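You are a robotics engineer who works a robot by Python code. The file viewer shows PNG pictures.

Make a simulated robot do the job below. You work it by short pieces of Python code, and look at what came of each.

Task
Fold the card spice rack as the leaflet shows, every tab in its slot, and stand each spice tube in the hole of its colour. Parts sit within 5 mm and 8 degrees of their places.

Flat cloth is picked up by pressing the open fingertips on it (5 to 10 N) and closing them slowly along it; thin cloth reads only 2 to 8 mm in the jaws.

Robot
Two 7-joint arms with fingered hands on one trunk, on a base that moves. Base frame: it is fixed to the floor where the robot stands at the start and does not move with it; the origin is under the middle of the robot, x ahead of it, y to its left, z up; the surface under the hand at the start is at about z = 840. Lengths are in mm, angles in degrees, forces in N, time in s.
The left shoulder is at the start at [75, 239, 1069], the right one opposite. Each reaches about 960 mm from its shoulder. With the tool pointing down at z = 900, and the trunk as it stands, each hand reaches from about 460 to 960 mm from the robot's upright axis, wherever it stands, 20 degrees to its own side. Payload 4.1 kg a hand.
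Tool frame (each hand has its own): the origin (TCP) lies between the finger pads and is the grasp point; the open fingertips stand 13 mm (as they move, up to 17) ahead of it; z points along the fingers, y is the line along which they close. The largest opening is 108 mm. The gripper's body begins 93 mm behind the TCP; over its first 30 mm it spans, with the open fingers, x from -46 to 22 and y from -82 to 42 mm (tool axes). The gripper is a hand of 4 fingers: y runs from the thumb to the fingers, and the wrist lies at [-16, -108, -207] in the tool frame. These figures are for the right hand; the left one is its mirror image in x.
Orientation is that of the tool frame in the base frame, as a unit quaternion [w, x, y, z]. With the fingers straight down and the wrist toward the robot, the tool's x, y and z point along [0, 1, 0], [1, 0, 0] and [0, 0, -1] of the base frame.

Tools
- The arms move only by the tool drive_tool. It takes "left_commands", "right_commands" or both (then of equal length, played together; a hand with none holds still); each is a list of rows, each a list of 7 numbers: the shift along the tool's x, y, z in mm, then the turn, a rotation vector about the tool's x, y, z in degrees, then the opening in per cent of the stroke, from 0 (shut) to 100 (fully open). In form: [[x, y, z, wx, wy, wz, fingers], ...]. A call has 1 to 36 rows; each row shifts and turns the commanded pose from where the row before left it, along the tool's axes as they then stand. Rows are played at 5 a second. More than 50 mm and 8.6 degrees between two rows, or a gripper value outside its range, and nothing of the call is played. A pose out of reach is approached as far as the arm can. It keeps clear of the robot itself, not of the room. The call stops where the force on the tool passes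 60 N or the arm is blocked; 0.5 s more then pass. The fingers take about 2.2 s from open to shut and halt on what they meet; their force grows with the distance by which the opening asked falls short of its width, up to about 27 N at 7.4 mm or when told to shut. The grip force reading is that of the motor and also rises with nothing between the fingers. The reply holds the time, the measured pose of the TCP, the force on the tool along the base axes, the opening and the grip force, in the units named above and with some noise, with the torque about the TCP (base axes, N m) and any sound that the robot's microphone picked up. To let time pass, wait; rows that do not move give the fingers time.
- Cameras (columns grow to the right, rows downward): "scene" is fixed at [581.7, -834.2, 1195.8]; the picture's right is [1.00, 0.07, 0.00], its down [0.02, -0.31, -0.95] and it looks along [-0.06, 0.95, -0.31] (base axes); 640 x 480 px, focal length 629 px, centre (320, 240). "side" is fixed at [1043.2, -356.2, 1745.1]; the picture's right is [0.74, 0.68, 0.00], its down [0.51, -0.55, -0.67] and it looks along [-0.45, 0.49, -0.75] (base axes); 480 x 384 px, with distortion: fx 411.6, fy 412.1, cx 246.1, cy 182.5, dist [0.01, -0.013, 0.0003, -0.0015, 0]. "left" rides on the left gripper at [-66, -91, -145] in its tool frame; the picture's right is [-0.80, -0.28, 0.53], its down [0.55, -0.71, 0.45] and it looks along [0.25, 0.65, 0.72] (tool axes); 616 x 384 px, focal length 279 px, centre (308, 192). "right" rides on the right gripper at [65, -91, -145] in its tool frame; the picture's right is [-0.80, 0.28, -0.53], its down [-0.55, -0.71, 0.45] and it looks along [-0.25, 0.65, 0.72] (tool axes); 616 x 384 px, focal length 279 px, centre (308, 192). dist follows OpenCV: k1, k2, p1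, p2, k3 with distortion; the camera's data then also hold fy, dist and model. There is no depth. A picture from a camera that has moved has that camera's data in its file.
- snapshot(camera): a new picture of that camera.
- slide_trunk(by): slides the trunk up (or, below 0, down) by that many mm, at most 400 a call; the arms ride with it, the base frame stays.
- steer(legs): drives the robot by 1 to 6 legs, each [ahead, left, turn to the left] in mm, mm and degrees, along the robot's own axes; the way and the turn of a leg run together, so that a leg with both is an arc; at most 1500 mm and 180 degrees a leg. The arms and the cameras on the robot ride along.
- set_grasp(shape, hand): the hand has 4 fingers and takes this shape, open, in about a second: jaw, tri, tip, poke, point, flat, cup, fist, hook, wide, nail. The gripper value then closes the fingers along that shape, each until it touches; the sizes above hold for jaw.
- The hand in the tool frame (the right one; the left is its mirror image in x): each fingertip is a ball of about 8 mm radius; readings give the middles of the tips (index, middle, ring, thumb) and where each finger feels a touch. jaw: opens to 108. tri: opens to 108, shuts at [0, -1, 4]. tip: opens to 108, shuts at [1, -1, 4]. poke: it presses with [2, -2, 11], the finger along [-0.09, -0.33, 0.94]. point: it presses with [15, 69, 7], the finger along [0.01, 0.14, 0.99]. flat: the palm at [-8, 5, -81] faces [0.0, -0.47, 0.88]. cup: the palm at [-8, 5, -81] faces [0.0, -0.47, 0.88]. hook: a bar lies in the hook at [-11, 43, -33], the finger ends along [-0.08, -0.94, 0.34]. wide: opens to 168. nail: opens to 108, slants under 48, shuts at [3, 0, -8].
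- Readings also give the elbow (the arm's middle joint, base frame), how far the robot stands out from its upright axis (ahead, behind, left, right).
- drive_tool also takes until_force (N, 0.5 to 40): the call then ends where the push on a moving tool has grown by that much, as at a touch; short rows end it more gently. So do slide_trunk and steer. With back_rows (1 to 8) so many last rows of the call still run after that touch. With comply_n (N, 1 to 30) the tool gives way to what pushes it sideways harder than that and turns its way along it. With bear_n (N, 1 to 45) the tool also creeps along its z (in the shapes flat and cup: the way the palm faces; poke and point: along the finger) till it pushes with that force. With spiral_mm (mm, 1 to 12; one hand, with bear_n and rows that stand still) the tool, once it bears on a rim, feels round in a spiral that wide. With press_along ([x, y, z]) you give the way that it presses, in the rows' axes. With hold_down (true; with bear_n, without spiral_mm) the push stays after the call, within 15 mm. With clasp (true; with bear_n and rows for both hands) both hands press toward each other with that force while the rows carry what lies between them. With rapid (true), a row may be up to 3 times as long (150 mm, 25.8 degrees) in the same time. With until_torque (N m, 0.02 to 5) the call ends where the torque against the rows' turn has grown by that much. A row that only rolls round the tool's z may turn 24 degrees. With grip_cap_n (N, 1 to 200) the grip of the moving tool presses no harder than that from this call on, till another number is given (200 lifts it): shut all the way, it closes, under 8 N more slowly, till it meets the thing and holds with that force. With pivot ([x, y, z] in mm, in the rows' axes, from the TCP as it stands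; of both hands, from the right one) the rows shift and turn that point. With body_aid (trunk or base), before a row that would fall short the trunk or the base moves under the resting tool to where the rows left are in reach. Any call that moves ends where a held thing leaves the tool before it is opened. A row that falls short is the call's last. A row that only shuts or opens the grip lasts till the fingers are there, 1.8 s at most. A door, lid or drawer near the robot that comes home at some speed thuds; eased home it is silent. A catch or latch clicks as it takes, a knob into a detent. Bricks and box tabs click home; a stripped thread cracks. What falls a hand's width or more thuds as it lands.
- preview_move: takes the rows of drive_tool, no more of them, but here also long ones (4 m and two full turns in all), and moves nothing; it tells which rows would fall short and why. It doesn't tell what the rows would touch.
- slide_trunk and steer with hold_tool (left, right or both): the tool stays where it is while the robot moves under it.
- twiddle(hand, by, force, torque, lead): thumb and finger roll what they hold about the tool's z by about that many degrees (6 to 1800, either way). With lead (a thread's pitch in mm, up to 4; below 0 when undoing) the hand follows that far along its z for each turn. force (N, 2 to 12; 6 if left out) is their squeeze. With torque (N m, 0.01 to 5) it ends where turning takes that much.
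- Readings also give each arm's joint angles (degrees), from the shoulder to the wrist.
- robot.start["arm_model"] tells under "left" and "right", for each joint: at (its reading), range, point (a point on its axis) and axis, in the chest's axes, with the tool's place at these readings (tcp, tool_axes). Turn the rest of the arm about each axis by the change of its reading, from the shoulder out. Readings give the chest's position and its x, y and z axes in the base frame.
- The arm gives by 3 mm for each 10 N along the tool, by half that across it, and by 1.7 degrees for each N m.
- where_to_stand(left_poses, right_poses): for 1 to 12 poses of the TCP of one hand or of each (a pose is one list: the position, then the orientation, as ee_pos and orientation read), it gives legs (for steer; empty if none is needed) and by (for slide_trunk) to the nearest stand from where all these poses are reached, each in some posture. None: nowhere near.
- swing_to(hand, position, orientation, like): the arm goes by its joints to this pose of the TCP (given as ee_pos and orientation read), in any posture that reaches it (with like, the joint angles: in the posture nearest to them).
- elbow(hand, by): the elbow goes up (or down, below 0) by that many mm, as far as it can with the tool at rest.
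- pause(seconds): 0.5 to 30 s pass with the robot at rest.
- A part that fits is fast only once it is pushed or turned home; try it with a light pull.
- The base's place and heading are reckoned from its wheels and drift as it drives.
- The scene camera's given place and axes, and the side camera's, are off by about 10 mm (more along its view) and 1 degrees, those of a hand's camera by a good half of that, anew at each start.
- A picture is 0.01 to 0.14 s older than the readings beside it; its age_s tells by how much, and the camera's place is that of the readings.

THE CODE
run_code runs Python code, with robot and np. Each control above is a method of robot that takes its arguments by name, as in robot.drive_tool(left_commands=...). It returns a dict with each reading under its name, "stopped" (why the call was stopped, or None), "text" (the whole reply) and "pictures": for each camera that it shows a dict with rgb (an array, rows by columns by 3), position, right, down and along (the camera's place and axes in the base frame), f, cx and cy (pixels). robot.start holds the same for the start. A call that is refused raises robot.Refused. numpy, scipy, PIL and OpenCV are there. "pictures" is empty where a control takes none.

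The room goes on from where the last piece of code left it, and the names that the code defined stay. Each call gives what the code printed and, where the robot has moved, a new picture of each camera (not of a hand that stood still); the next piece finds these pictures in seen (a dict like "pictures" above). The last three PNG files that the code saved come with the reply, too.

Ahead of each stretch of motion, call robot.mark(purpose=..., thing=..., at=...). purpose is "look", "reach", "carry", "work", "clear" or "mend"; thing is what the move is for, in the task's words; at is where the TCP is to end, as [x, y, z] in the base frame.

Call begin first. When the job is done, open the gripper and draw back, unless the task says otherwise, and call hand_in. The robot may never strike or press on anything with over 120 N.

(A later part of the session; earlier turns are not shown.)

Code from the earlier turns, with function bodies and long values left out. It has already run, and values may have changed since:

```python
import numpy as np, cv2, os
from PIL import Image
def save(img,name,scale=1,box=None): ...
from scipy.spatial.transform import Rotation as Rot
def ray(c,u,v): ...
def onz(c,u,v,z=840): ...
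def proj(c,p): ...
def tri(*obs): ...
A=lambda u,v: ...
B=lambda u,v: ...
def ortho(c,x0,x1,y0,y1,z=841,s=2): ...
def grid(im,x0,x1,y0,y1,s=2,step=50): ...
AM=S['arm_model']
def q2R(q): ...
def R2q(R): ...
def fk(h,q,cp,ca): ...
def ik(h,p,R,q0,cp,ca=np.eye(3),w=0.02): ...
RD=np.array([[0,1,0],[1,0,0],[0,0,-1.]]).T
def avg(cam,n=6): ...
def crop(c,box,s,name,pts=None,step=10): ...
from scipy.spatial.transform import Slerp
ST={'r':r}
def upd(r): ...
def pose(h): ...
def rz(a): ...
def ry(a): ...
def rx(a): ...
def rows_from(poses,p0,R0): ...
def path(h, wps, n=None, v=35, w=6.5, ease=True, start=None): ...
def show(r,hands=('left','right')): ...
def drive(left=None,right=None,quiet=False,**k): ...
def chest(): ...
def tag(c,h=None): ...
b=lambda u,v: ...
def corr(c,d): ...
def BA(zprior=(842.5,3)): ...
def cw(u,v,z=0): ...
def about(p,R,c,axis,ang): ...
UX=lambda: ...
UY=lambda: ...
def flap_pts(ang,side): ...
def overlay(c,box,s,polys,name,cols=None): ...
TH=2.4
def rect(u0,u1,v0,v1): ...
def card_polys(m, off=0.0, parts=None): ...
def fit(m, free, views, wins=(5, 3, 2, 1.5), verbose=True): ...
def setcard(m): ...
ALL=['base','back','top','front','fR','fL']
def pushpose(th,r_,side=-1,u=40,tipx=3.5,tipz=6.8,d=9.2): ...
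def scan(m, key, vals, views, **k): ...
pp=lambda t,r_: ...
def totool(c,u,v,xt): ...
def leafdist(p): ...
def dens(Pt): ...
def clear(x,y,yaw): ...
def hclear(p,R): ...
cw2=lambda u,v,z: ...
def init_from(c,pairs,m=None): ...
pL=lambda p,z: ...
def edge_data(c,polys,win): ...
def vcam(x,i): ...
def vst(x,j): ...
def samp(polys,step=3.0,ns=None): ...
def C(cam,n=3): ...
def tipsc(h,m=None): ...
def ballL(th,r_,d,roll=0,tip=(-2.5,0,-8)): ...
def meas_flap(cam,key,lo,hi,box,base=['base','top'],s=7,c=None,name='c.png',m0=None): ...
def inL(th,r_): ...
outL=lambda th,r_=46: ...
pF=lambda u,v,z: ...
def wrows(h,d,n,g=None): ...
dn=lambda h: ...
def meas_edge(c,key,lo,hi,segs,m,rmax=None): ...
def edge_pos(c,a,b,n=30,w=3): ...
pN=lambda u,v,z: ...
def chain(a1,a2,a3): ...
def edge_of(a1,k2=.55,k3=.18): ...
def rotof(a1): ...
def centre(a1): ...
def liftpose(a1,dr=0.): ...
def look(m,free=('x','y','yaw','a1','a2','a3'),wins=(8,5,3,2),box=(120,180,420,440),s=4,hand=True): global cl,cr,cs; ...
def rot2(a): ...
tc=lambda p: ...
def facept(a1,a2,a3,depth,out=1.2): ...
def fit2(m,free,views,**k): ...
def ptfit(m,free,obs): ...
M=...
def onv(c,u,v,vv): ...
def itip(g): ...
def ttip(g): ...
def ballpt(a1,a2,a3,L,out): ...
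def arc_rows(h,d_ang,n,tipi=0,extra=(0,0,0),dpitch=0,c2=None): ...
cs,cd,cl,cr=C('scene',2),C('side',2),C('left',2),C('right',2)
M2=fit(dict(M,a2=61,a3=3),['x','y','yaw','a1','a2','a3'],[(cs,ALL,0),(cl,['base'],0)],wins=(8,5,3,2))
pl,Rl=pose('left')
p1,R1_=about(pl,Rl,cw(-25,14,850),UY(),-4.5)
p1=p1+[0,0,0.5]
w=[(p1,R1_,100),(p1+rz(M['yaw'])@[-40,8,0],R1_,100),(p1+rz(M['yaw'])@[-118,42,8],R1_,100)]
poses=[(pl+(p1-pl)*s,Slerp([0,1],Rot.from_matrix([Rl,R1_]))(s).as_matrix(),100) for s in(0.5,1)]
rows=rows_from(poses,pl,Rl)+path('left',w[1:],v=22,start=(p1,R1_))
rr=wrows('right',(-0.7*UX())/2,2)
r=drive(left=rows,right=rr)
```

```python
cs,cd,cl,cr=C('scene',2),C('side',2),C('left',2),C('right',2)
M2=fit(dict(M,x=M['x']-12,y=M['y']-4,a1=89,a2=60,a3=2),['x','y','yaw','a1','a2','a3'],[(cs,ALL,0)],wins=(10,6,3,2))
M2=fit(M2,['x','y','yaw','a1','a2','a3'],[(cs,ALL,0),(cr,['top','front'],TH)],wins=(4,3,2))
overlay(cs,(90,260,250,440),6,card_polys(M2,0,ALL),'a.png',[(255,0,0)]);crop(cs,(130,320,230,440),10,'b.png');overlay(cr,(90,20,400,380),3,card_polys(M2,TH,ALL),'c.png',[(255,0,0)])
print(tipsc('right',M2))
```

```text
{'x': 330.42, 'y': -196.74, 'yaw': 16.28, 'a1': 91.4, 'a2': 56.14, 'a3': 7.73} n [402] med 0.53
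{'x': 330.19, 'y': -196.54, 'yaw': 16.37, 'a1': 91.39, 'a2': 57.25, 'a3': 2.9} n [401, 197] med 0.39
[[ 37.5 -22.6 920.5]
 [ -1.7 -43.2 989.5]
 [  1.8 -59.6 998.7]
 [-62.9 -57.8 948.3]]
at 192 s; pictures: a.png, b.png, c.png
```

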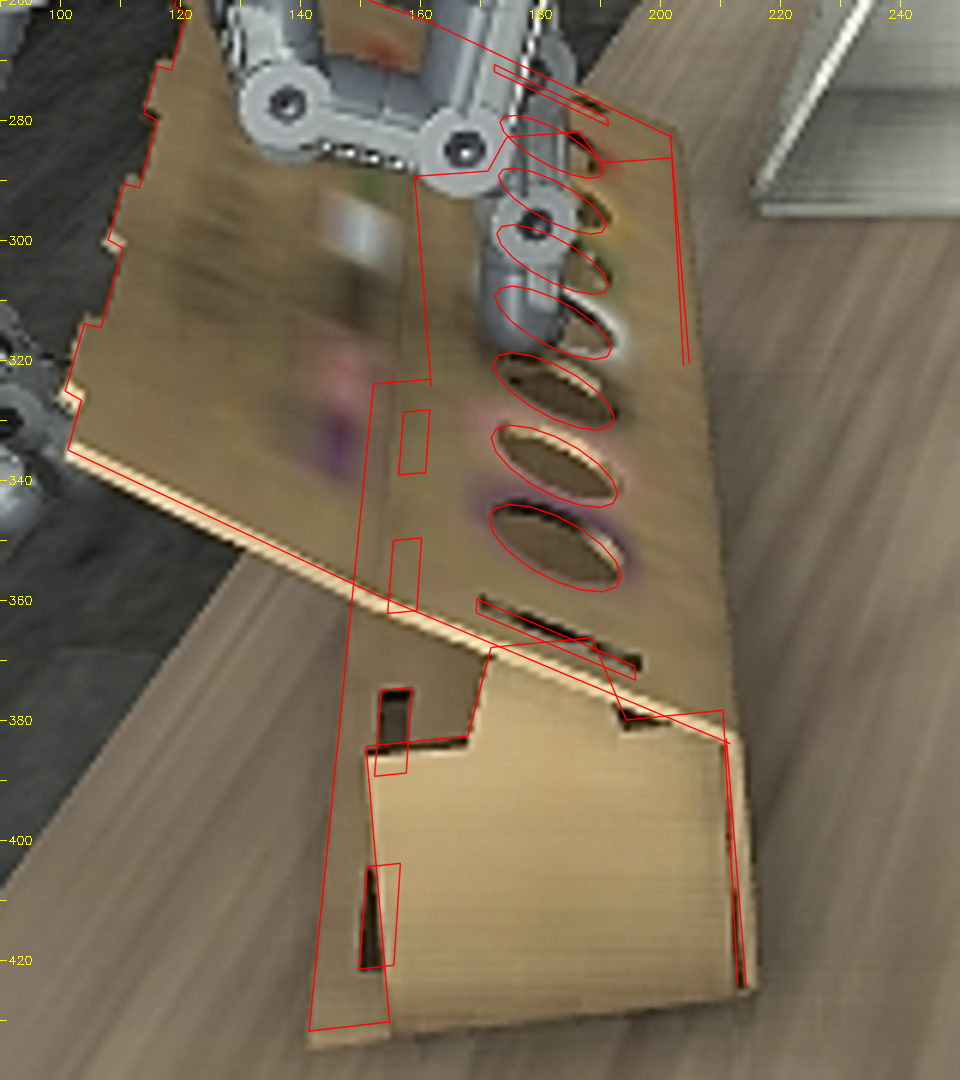

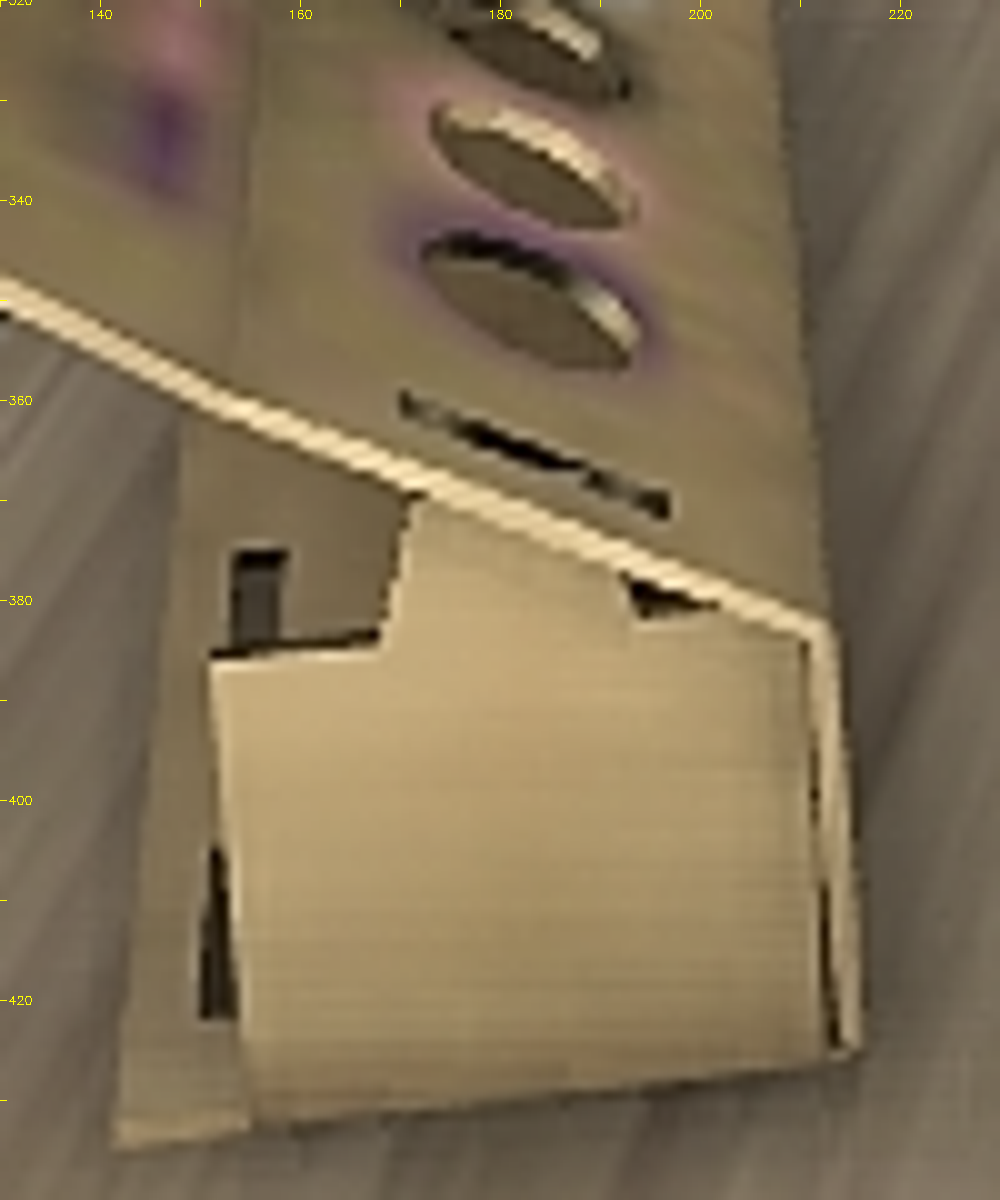

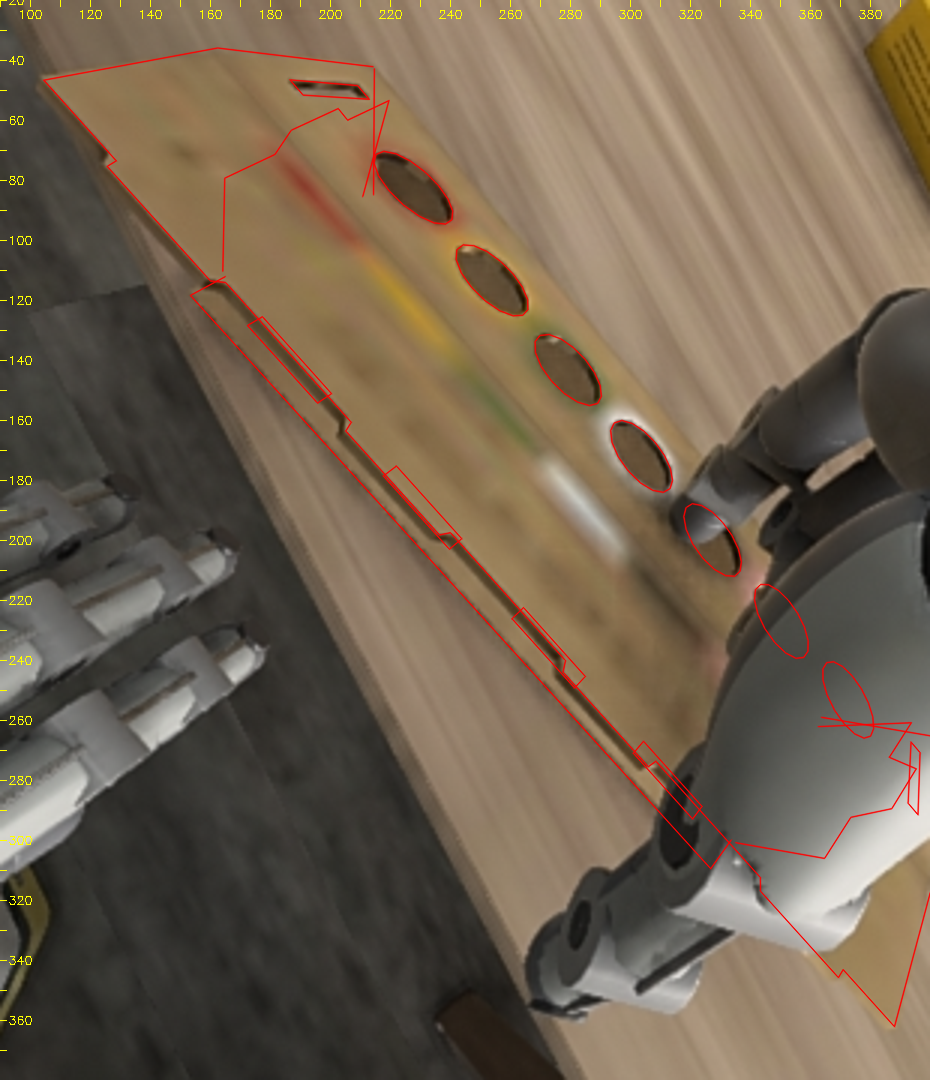

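```python
M=dict(M2);setcard(M)
p0,R0=pose('right');print('contact',tc(p0+R0@np.array(r['right_touch'][0])))
rows,pe=arc_rows('right',22,9,extra=(-0.5,0,0),dpitch=-6)
robot.mark(purpose='work',thing='top of the spice rack',at=pe.tolist())
r=drive(right=rows+[[0]*6+[90]]*2,until_force=4)
def rcheck(m,box=(90,260,250,440)):
    global cs,cd,cr
    cs,cd,cr=C('scene',2),C('side',2),C('right',2)
    m=fit(m,['x','y','yaw','a1','a2','a3'],[(cs,ALL,0),(cr,['top','front'],TH)],wins=(10,6,3,2))
    overlay(cs,box,6,card_polys(m,0,ALL),'a.png',[(255,0,0)])
    uv=proj(cr,card_polys(m,TH,['top'])[2]).mean(0).astype(int)
    a=crop(cr,(uv[0]-50,max(0,uv[1]-30),uv[0]+50,max(0,uv[1]-30)+60),10,None);b=crop(cs,(130,340,230,440),10,None);Image.fromarray(np.vstack([a,b])).save('b.png')
    crop(cd,(10,160,160,310),6,'c.png')
    p0,R0=pose('right');t=ST['r'].get('right_touch')
    print(tipsc('right',m)[0],[rz(-m['yaw'])@(p0+R0@np.array(x)-[m['x'],m['y'],0]) for x in (t or []) if x is not None]);return m
M2=rcheck(dict(M,a2=78))
```

```text
contact [ 33.2 -22.2 915.3]
tip end [ 28.9 -22.6 906.7]
t 195.0 stopped None
right [ 317.4 -237.3  919.2] z [-0.11, -0.1, -0.99] F [0.6, 0.5, 3.1] w 96.9 g 0.1 elbow [213.0, -602.4, 1233.0] q [84.4, 54.4, -82.6, 115.0, -112.9, 60.7, -127.2]
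   tips [[364.9, -207.6, 906.0], [324.4, -242.8, 970.9], [331.6, -257.9, 980.3], [274.3, -272.9, 923.5]]
  > left_mean force: [0.14, -0.17, 0.1]
  > right_mean force: [0.43, -0.18, 2.77]
  > right_touch: [[3.3, 62.2, 10.6], -, -, -]
  > right joints allow a turn about the tool's z of: [340.0, -20.0]
{'x': 330.69, 'y': -198.1, 'yaw': 16.32, 'a1': 92.2, 'a2': 77.66, 'a3': 4.35} n [411, 215] med 0.46
[ 30.1 -18.8 906. ] [array([ 33.1, -14.5, 899.6])]
at 195 s; pictures: scene, right, side, a.png, b.png, c.png
```

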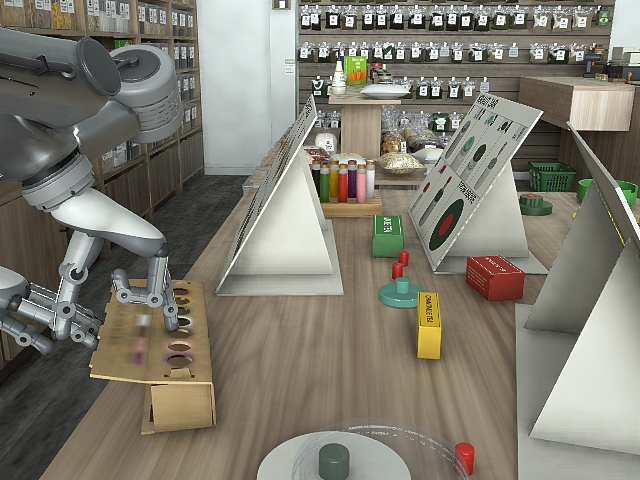

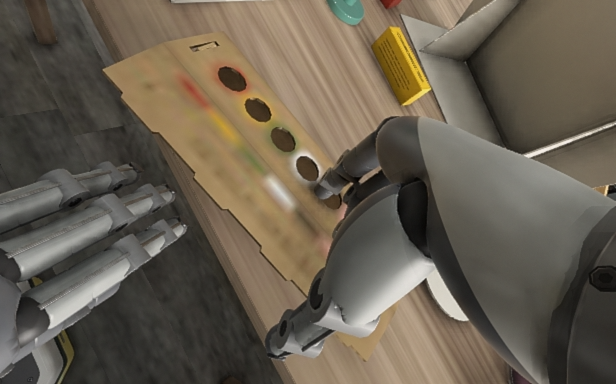

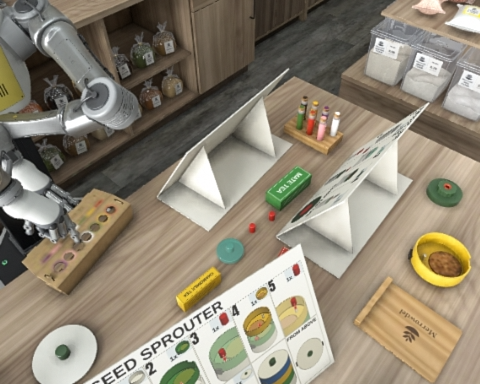

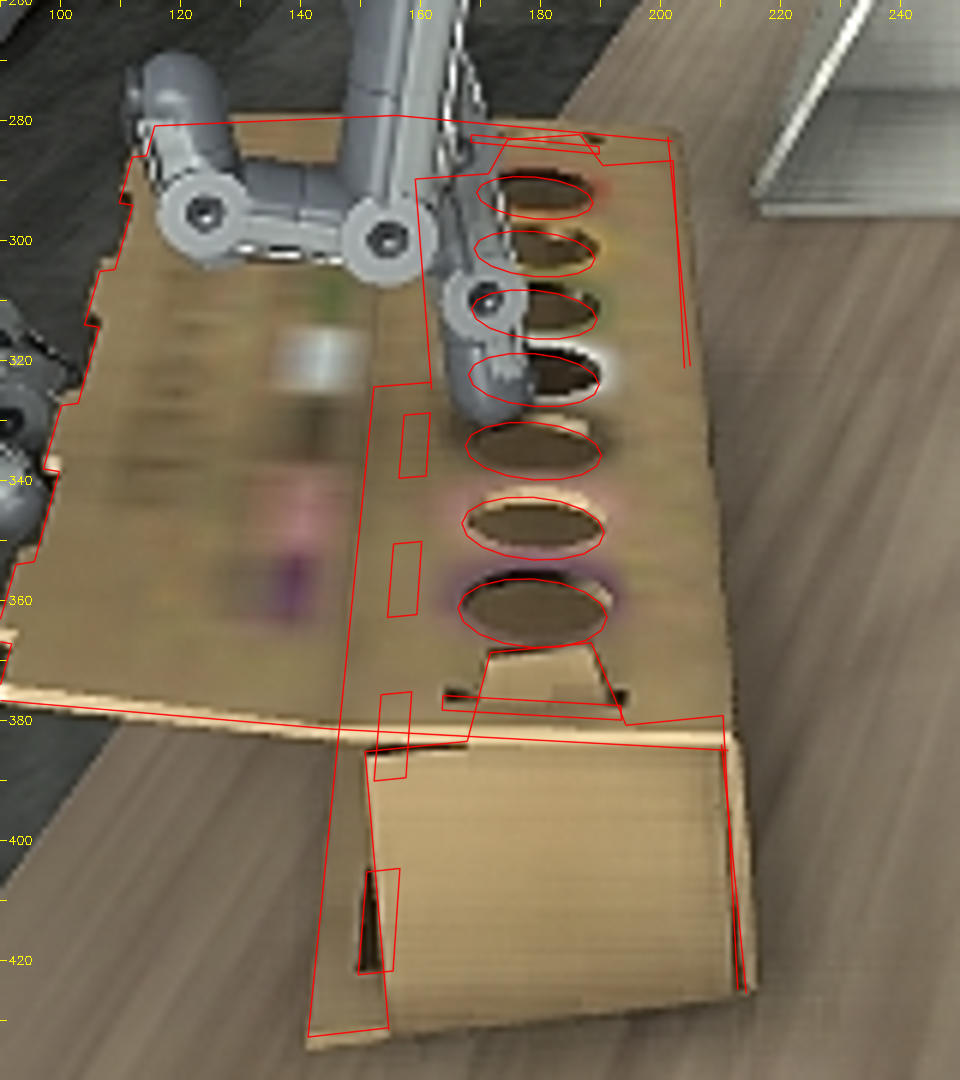

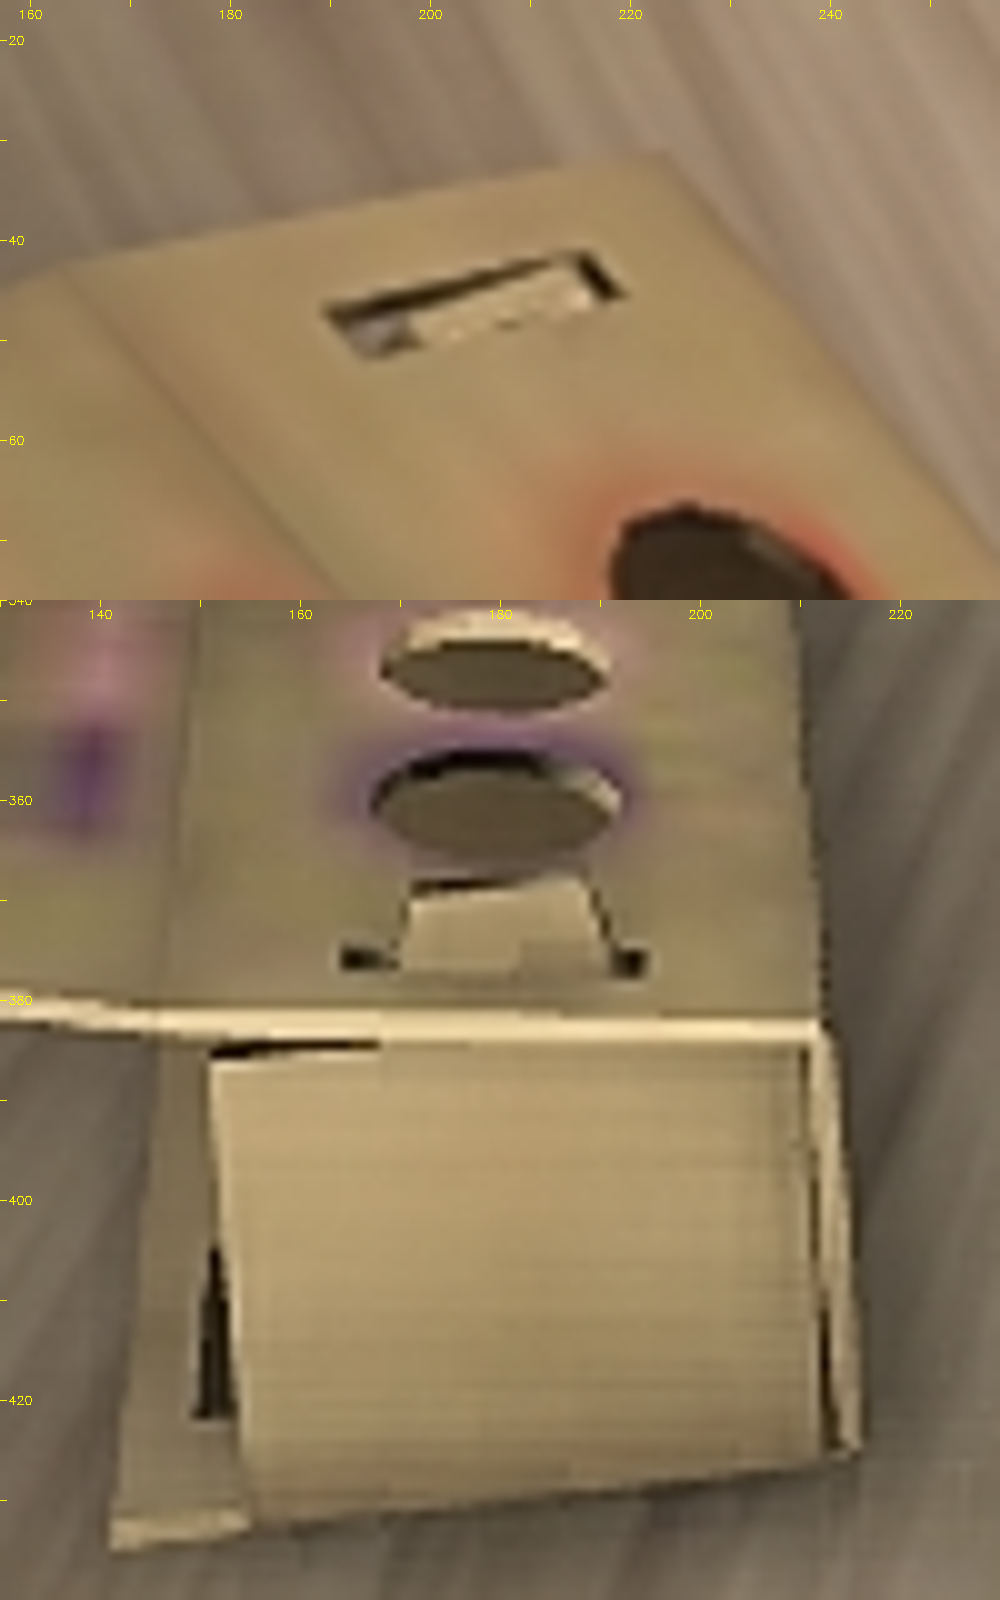

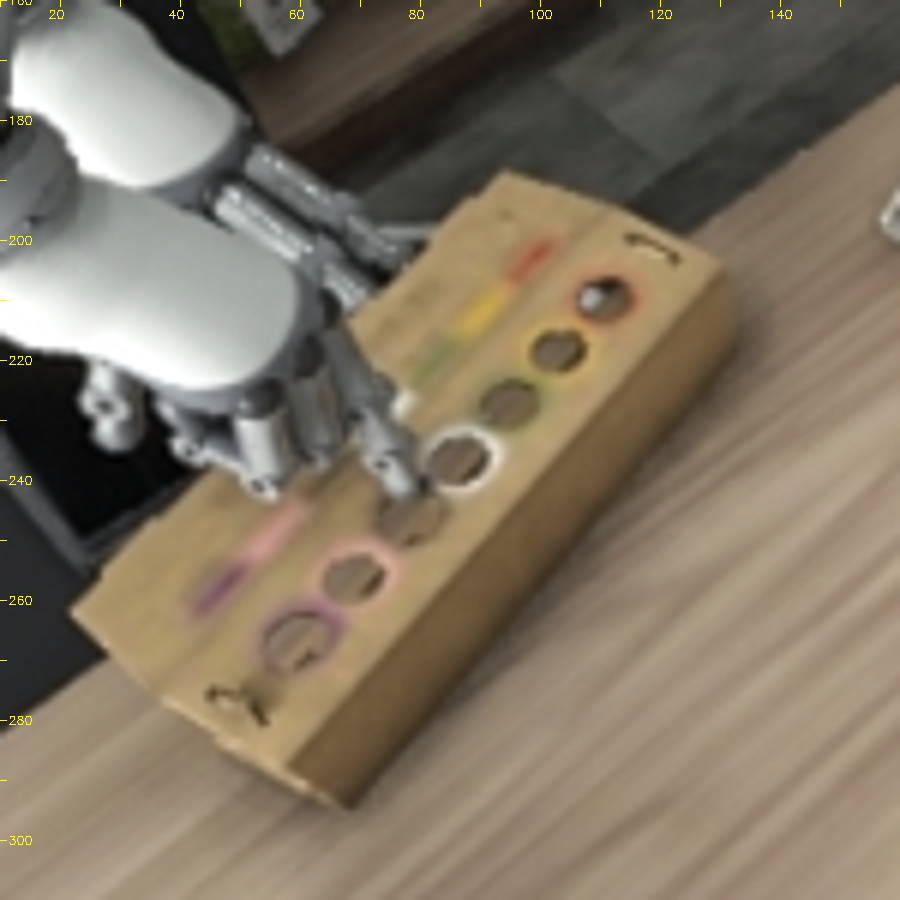

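```python
M=dict(M2);setcard(M)
p0,R0=pose('right')
robot.mark(purpose='work',thing='top of the spice rack',at=(p0-1.5*UX()+[0,0,-9]).tolist())
r=drive(right=wrows('right',(-1.6*UX()+[0,0,-4])/4,4)+[[0]*6+[90]]*4,bear_n=8,press_along=dn('right'),hold_down=True)
M2=rcheck(dict(M,a2=88))
```

```text
t 196.9 stopped None
right [ 318.9 -237.9  914.1] z [-0.1, -0.1, -0.99] F [0.4, 0.3, 6.7] w 97.3 g 0.1 elbow [210.1, -602.9, 1227.9] q [83.7, 54.4, -82.7, 115.3, -114.4, 60.2, -126.6]
   tips [[365.0, -207.9, 903.0], [325.3, -243.6, 965.8], [332.4, -258.7, 975.3], [275.8, -273.6, 917.8]]
  > left_mean force: [-0.04, -0.14, 0.18]
  > right_mean force: [0.23, 0.43, 6.66]
  > right_still pressing with: 8
  > right_touch: [[3.5, 63.3, 9.5], -, -, -]
  > right joints allow a turn about the tool's z of: [340.0, -20.0]
{'x': 330.65, 'y': -197.44, 'yaw': 16.31, 'a1': 92.17, 'a2': 85.98, 'a3': 3.3} n [394, 216] med 0.51
[ 30.1 -19.7 903. ] [array([ 35.5, -15.4, 896.2])]
at 197 s; pictures: scene, right, side, a.png, b.png, c.png
```

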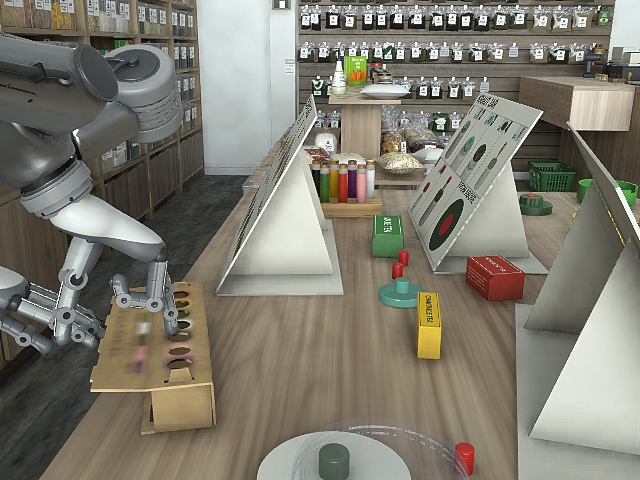

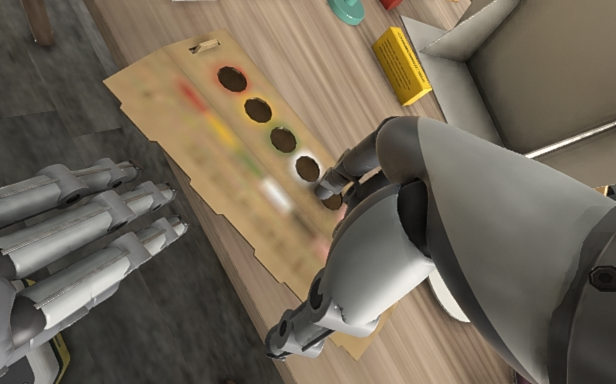

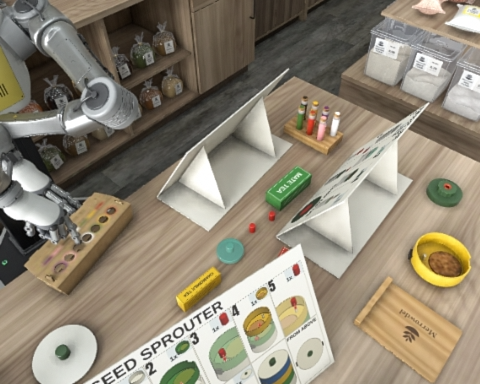

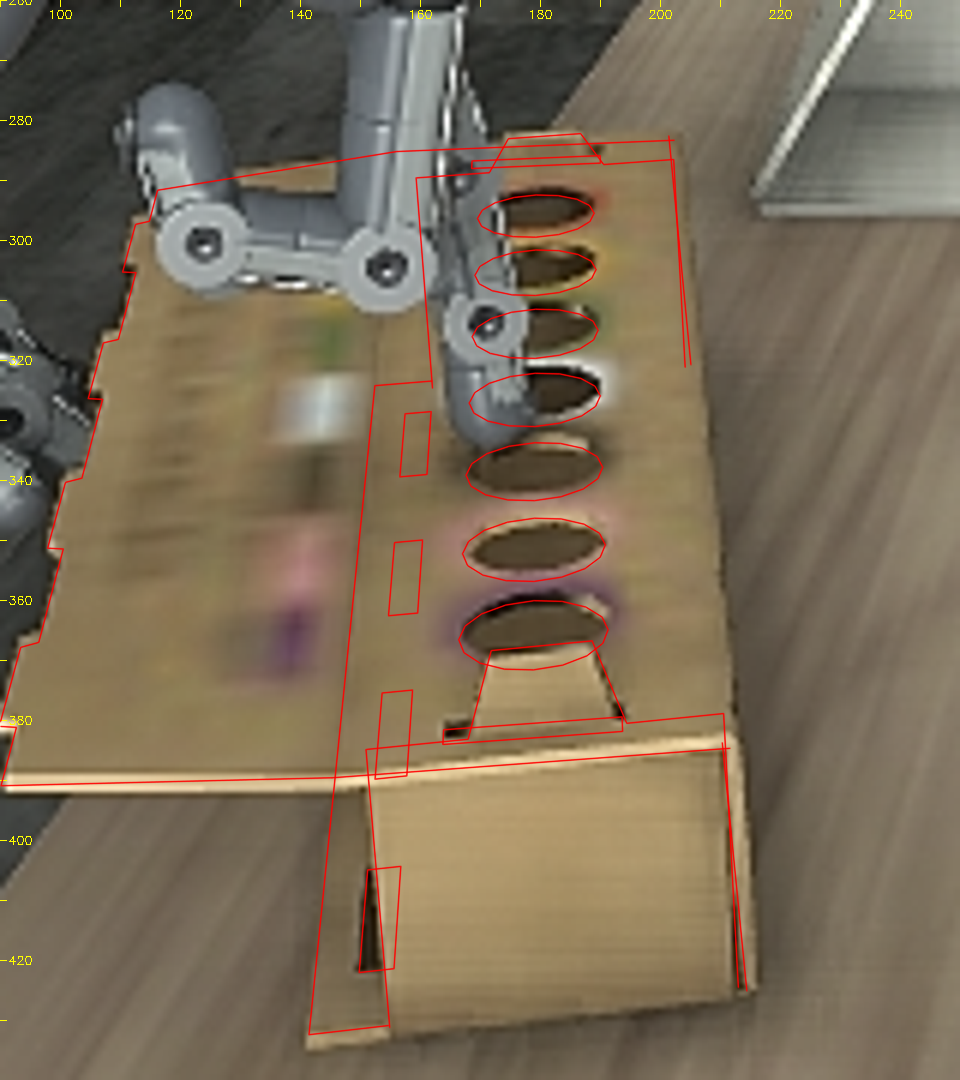

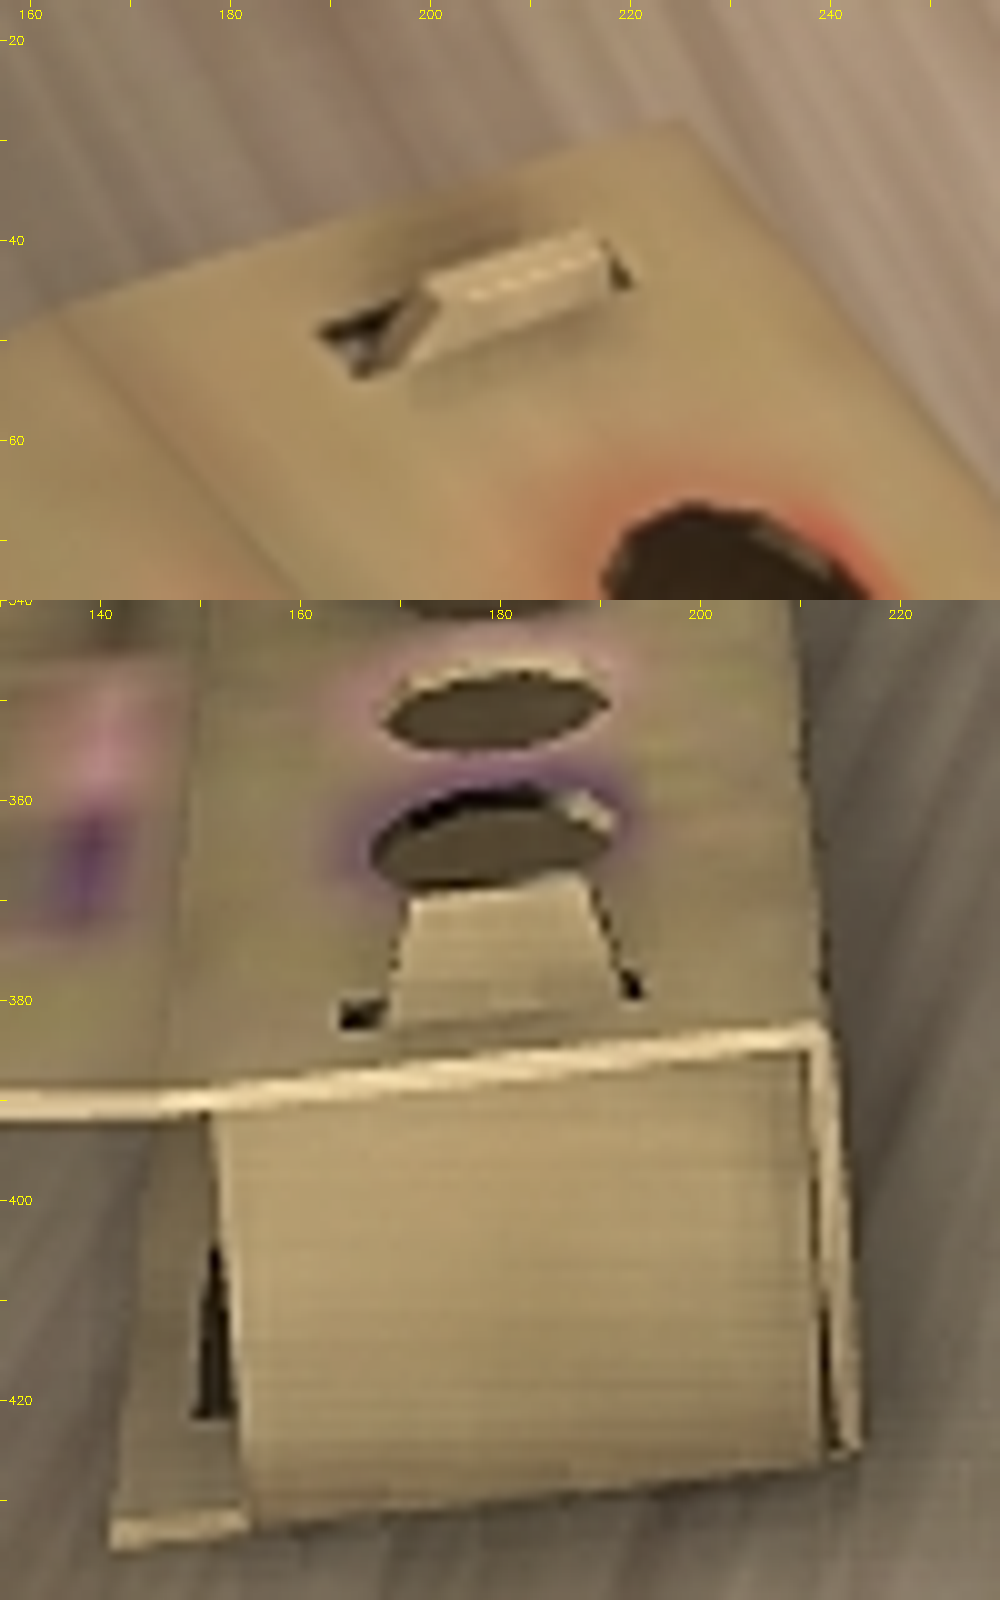

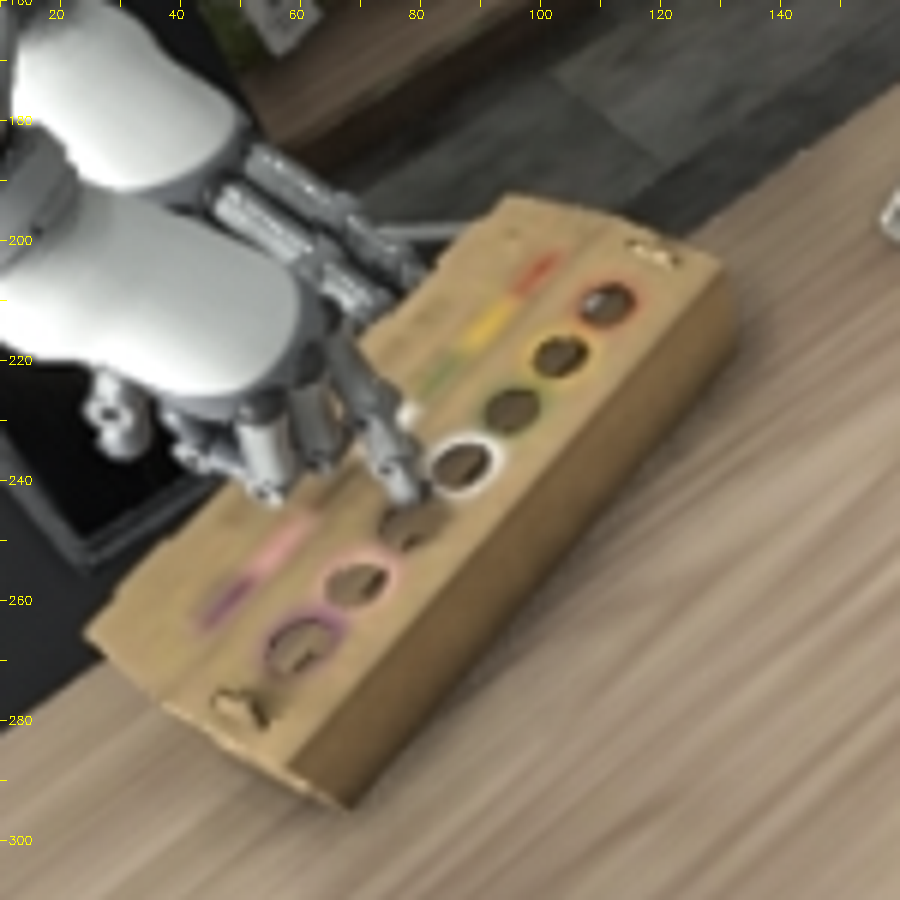

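```python
M=dict(M2);setcard(M)
print(tipsc('left'),ST['r']['left_fingertips'])
mt=np.array(ST['r']['left_fingertips'][1])
C3=np.array([8.4,893.2])
def fw(ang,L,out=9.0):
    a=np.radians(180+ang);return C3+L*np.array([np.cos(a),np.sin(a)])+out*np.array([np.sin(a),-np.cos(a)])
def LP(u,v,z,pt,yw=-12):
    R=rz(M['yaw']+yw)@ry(pt)@RD;return (cw(u,v,z)-R@mt,R,100)
pl,Rl=pose('left')
u0,z0=fw(2,43,11)
wa=[LP(-60,52,882,-2,-4),LP(-56,42,906,1,-9),LP(-44,33,911,3),LP(u0,31,z0,3)]
rowsA=path('left',wa,v=14)
angs=np.r_[np.linspace(2,70,13)[1:]]
posB=[]
for a in angs:
    u,z=fw(a,43-7*(a/90));posB.append(LP(u,31,z,3-8*a/90))
rowsB=rows_from(posB,wa[-1][0],wa[-1][1])
print(len(rowsA),robot.preview_move(left_commands=rowsA+rowsB)['text'])
print(np.round(rowsA+rowsB,1))
```

```text
[[ -63.2   30.3  868.7]
 [ -52.4   56.3  863.3]
 [ -61.4   78.4  867.8]
 [-113.5   30.7  868.9]] [[-13.2, 104.2, -27.0], [13.0, 114.2, -21.0], [34.9, 105.0, -25.9], [-13.8, 54.0, -29.8]]
8 left hand would fall short: row 4, 5 (row 4: joint 4, 6 at its end (1 is at the shoulder); short by 8.0 mm and 1.0 degrees; another posture of the arm reaches the last pose; with body_aid the robot looks for a place from which the rows are in reach)
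left fingertips at the last pose, as now bent (base frame): [[301.0, -198.0, 866.0], [310.0, -173.0, 860.0], [299.0, -150.0, 865.0], [251.0, -203.0, 866.0]]
[[  0.5  -3.6  -6.5   0.3  -0.1   0.9 100. ]
 [  0.5  -3.4  -9.    0.4  -0.1   1.2 100. ]
 [  0.1  -0.2 -11.    0.8  -0.1   1.7 100. ]
 [  0.2   1.2 -13.    1.2  -0.    2.  100. ]
 [  0.2   1.8 -11.1   1.2  -0.    2.  100. ]
 [ -0.7   8.3  -8.3   1.5   0.1   2.2 100. ]
 [ -0.3   7.9   0.3   0.6   0.    0.8 100. ]
 [ -0.    5.5   6.3   0.    0.    0.  100. ]
 [  0.    0.7   7.6  -0.7  -0.   -0.  100. ]
 [  0.1   0.7   5.2  -0.5  -0.   -0.  100. ]
 [  0.1   1.    5.1  -0.5  -0.    0.  100. ]
 [  0.2   1.4   4.9  -0.5  -0.   -0.  100. ]
 [  0.3   1.7   4.8  -0.5   0.    0.  100. ]
 [  0.4   2.    4.6  -0.5   0.   -0.  100. ]
 [  0.4   2.3   4.4  -0.5  -0.    0.  100. ]
 [  0.5   2.5   4.1  -0.5   0.    0.  100. ]
 [  0.6   2.8   3.9  -0.5   0.   -0.  100. ]
 [  0.6   3.    3.6  -0.5  -0.   -0.  100. ]
 [  0.6   3.1   3.3  -0.5   0.   -0.  100. ]
 [  0.7   3.3   3.   -0.5   0.    0.  100. ]]
at 197 s; pictures: scene, side
```

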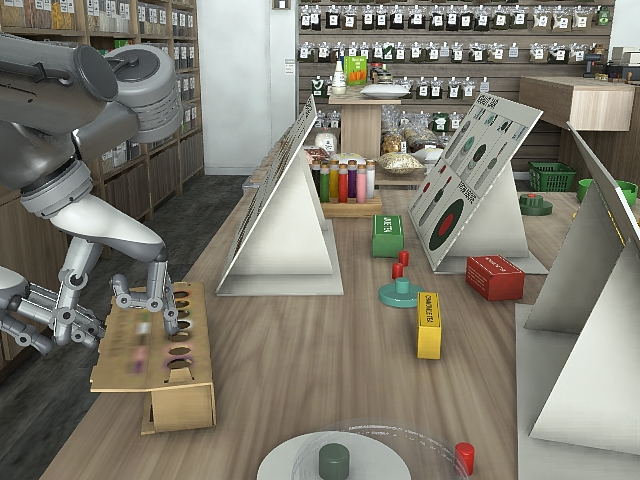

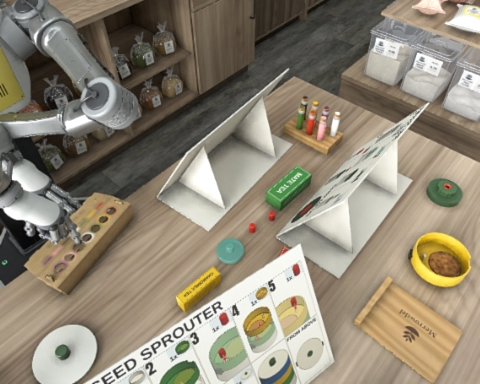

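```python
def planF(yw,p0_,p1_,v=31,a_end=70):
    u0,z0=fw(2,43,11)
    wa=[LP(-59,50,882,(-4.5+p0_)/2,yw/3),LP(-56,40,906,p0_,yw*.7),LP(-44,v+2,911,p0_,yw),LP(u0,v,z0,p0_,yw)]
    rowsA=path('left',wa,v=14)
    posB=[]
    for a in np.linspace(2,a_end,13)[1:]:
        u,z=fw(a,43-7*(a/90));posB.append(LP(u,v,z,p0_+(p1_-p0_)*a/90,yw))
    return rowsA,rows_from(posB,wa[-1][0],wa[-1][1]),posB
for a in [(0,3,-5),(-4,6,-3),(0,8,0),(-6,10,0)]:
    A_,B_,_=planF(*a);print(a,robot.preview_move(left_commands=A_+B_)['text'].split('\n')[0])
```

```text
(0, 3, -5) every row is in reach
(-4, 6, -3) every row is in reach
(0, 8, 0) every row is in reach
(-6, 10, 0) every row is in reach
at 197 s; pictures: scene, side
```

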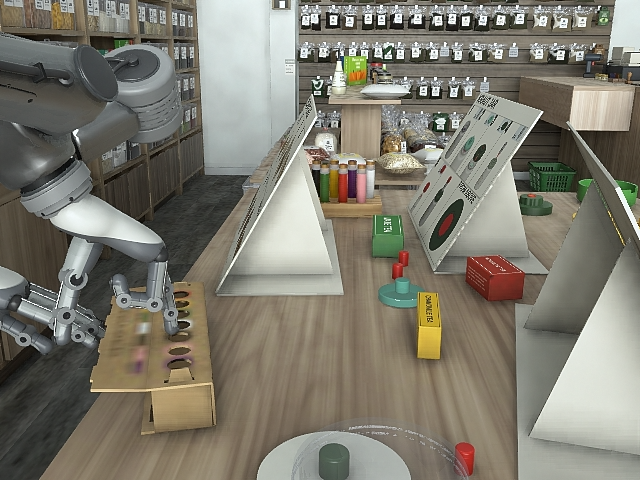

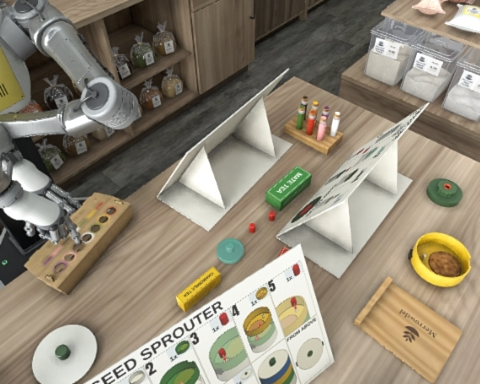

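```python
A_,B_,posB=planF(-3,4,-4)
print(robot.preview_move(left_commands=A_+B_)['text'].split('\n')[0])
robot.mark(purpose='reach',thing='front wall of the spice rack',at=LP(-34,31,904,4,-3)[0].tolist())
r=drive(left=A_)
print(tipsc('left')[1])
if r['stopped'] is None:
    robot.mark(purpose='work',thing='front wall of the spice rack',at=posB[-1][0].tolist())
    r=drive(left=B_+[[0]*6+[100]]*2,until_force=8)
    print(tipsc('left')[1],tipsc('right')[0],r['right_ft_force'])
    M2=rcheck(dict(M,a3=70))
```

```text
every row is in reach
t 199.0 stopped None
left [ 179.5 -217.   890.3] z [-0.07, -0.02, -1.0] F [0.4, 0.2, 0.2] w 103.6 g 0.1 elbow [270.7, 44.9, 1196.0] q [91.1, 18.9, -98.3, 140.5, 57.0, -103.3, 155.5]
   tips [[285.5, -205.4, 910.0], [288.8, -177.7, 903.2], [275.1, -158.4, 908.7], [237.1, -217.5, 916.3]]
  > right_still pressing with: 8
  > right_touch: [[3.2, 62.9, 10.8], -, -, -]
  > left joints allow a turn about the tool's z of: [20.0, -20.0]
[-34.6  30.7 903.2]
t 202.4 stopped None
left [ 202.4 -211.2  835.1] z [0.04, 0.01, -1.0] F [-2.1, -0.5, 2.8] w 103.6 g 0.1 elbow [268.8, 36.0, 1164.7] q [88.3, 15.5, -108.6, 135.2, 46.0, -104.1, 157.4]
   tips [[305.5, -200.3, 866.8], [309.6, -173.9, 860.3], [295.2, -153.3, 865.9], [256.8, -212.5, 867.3]]
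  > left_mean force: [-2.99, -0.83, 3.1]
  > left_touch: [-, [16.4, 121.7, -19.3], -, -]
  > right_mean force: [-0.39, -0.7, 8.81]
  > right_still pressing with: 8
  > right_touch: [[2.5, 62.7, 10.0], -, -, -]
  > left joints allow a turn about the tool's z of: [160.0, -20.0]
[-13.6  28.5 860.3] [ 30.8 -20.3 902.6] [-0.9, -1.5, 8.8]
{'x': 332.1, 'y': -196.77, 'yaw': 15.66, 'a1': 91.07, 'a2': 89.49, 'a3': 64.63} n [361, 184] med 0.48
[ 29.5 -20.2 902.6] [array([ 33.3, -16.4, 895.5])]
at 202 s; pictures: scene, left, side, a.png, b.png, c.png
```

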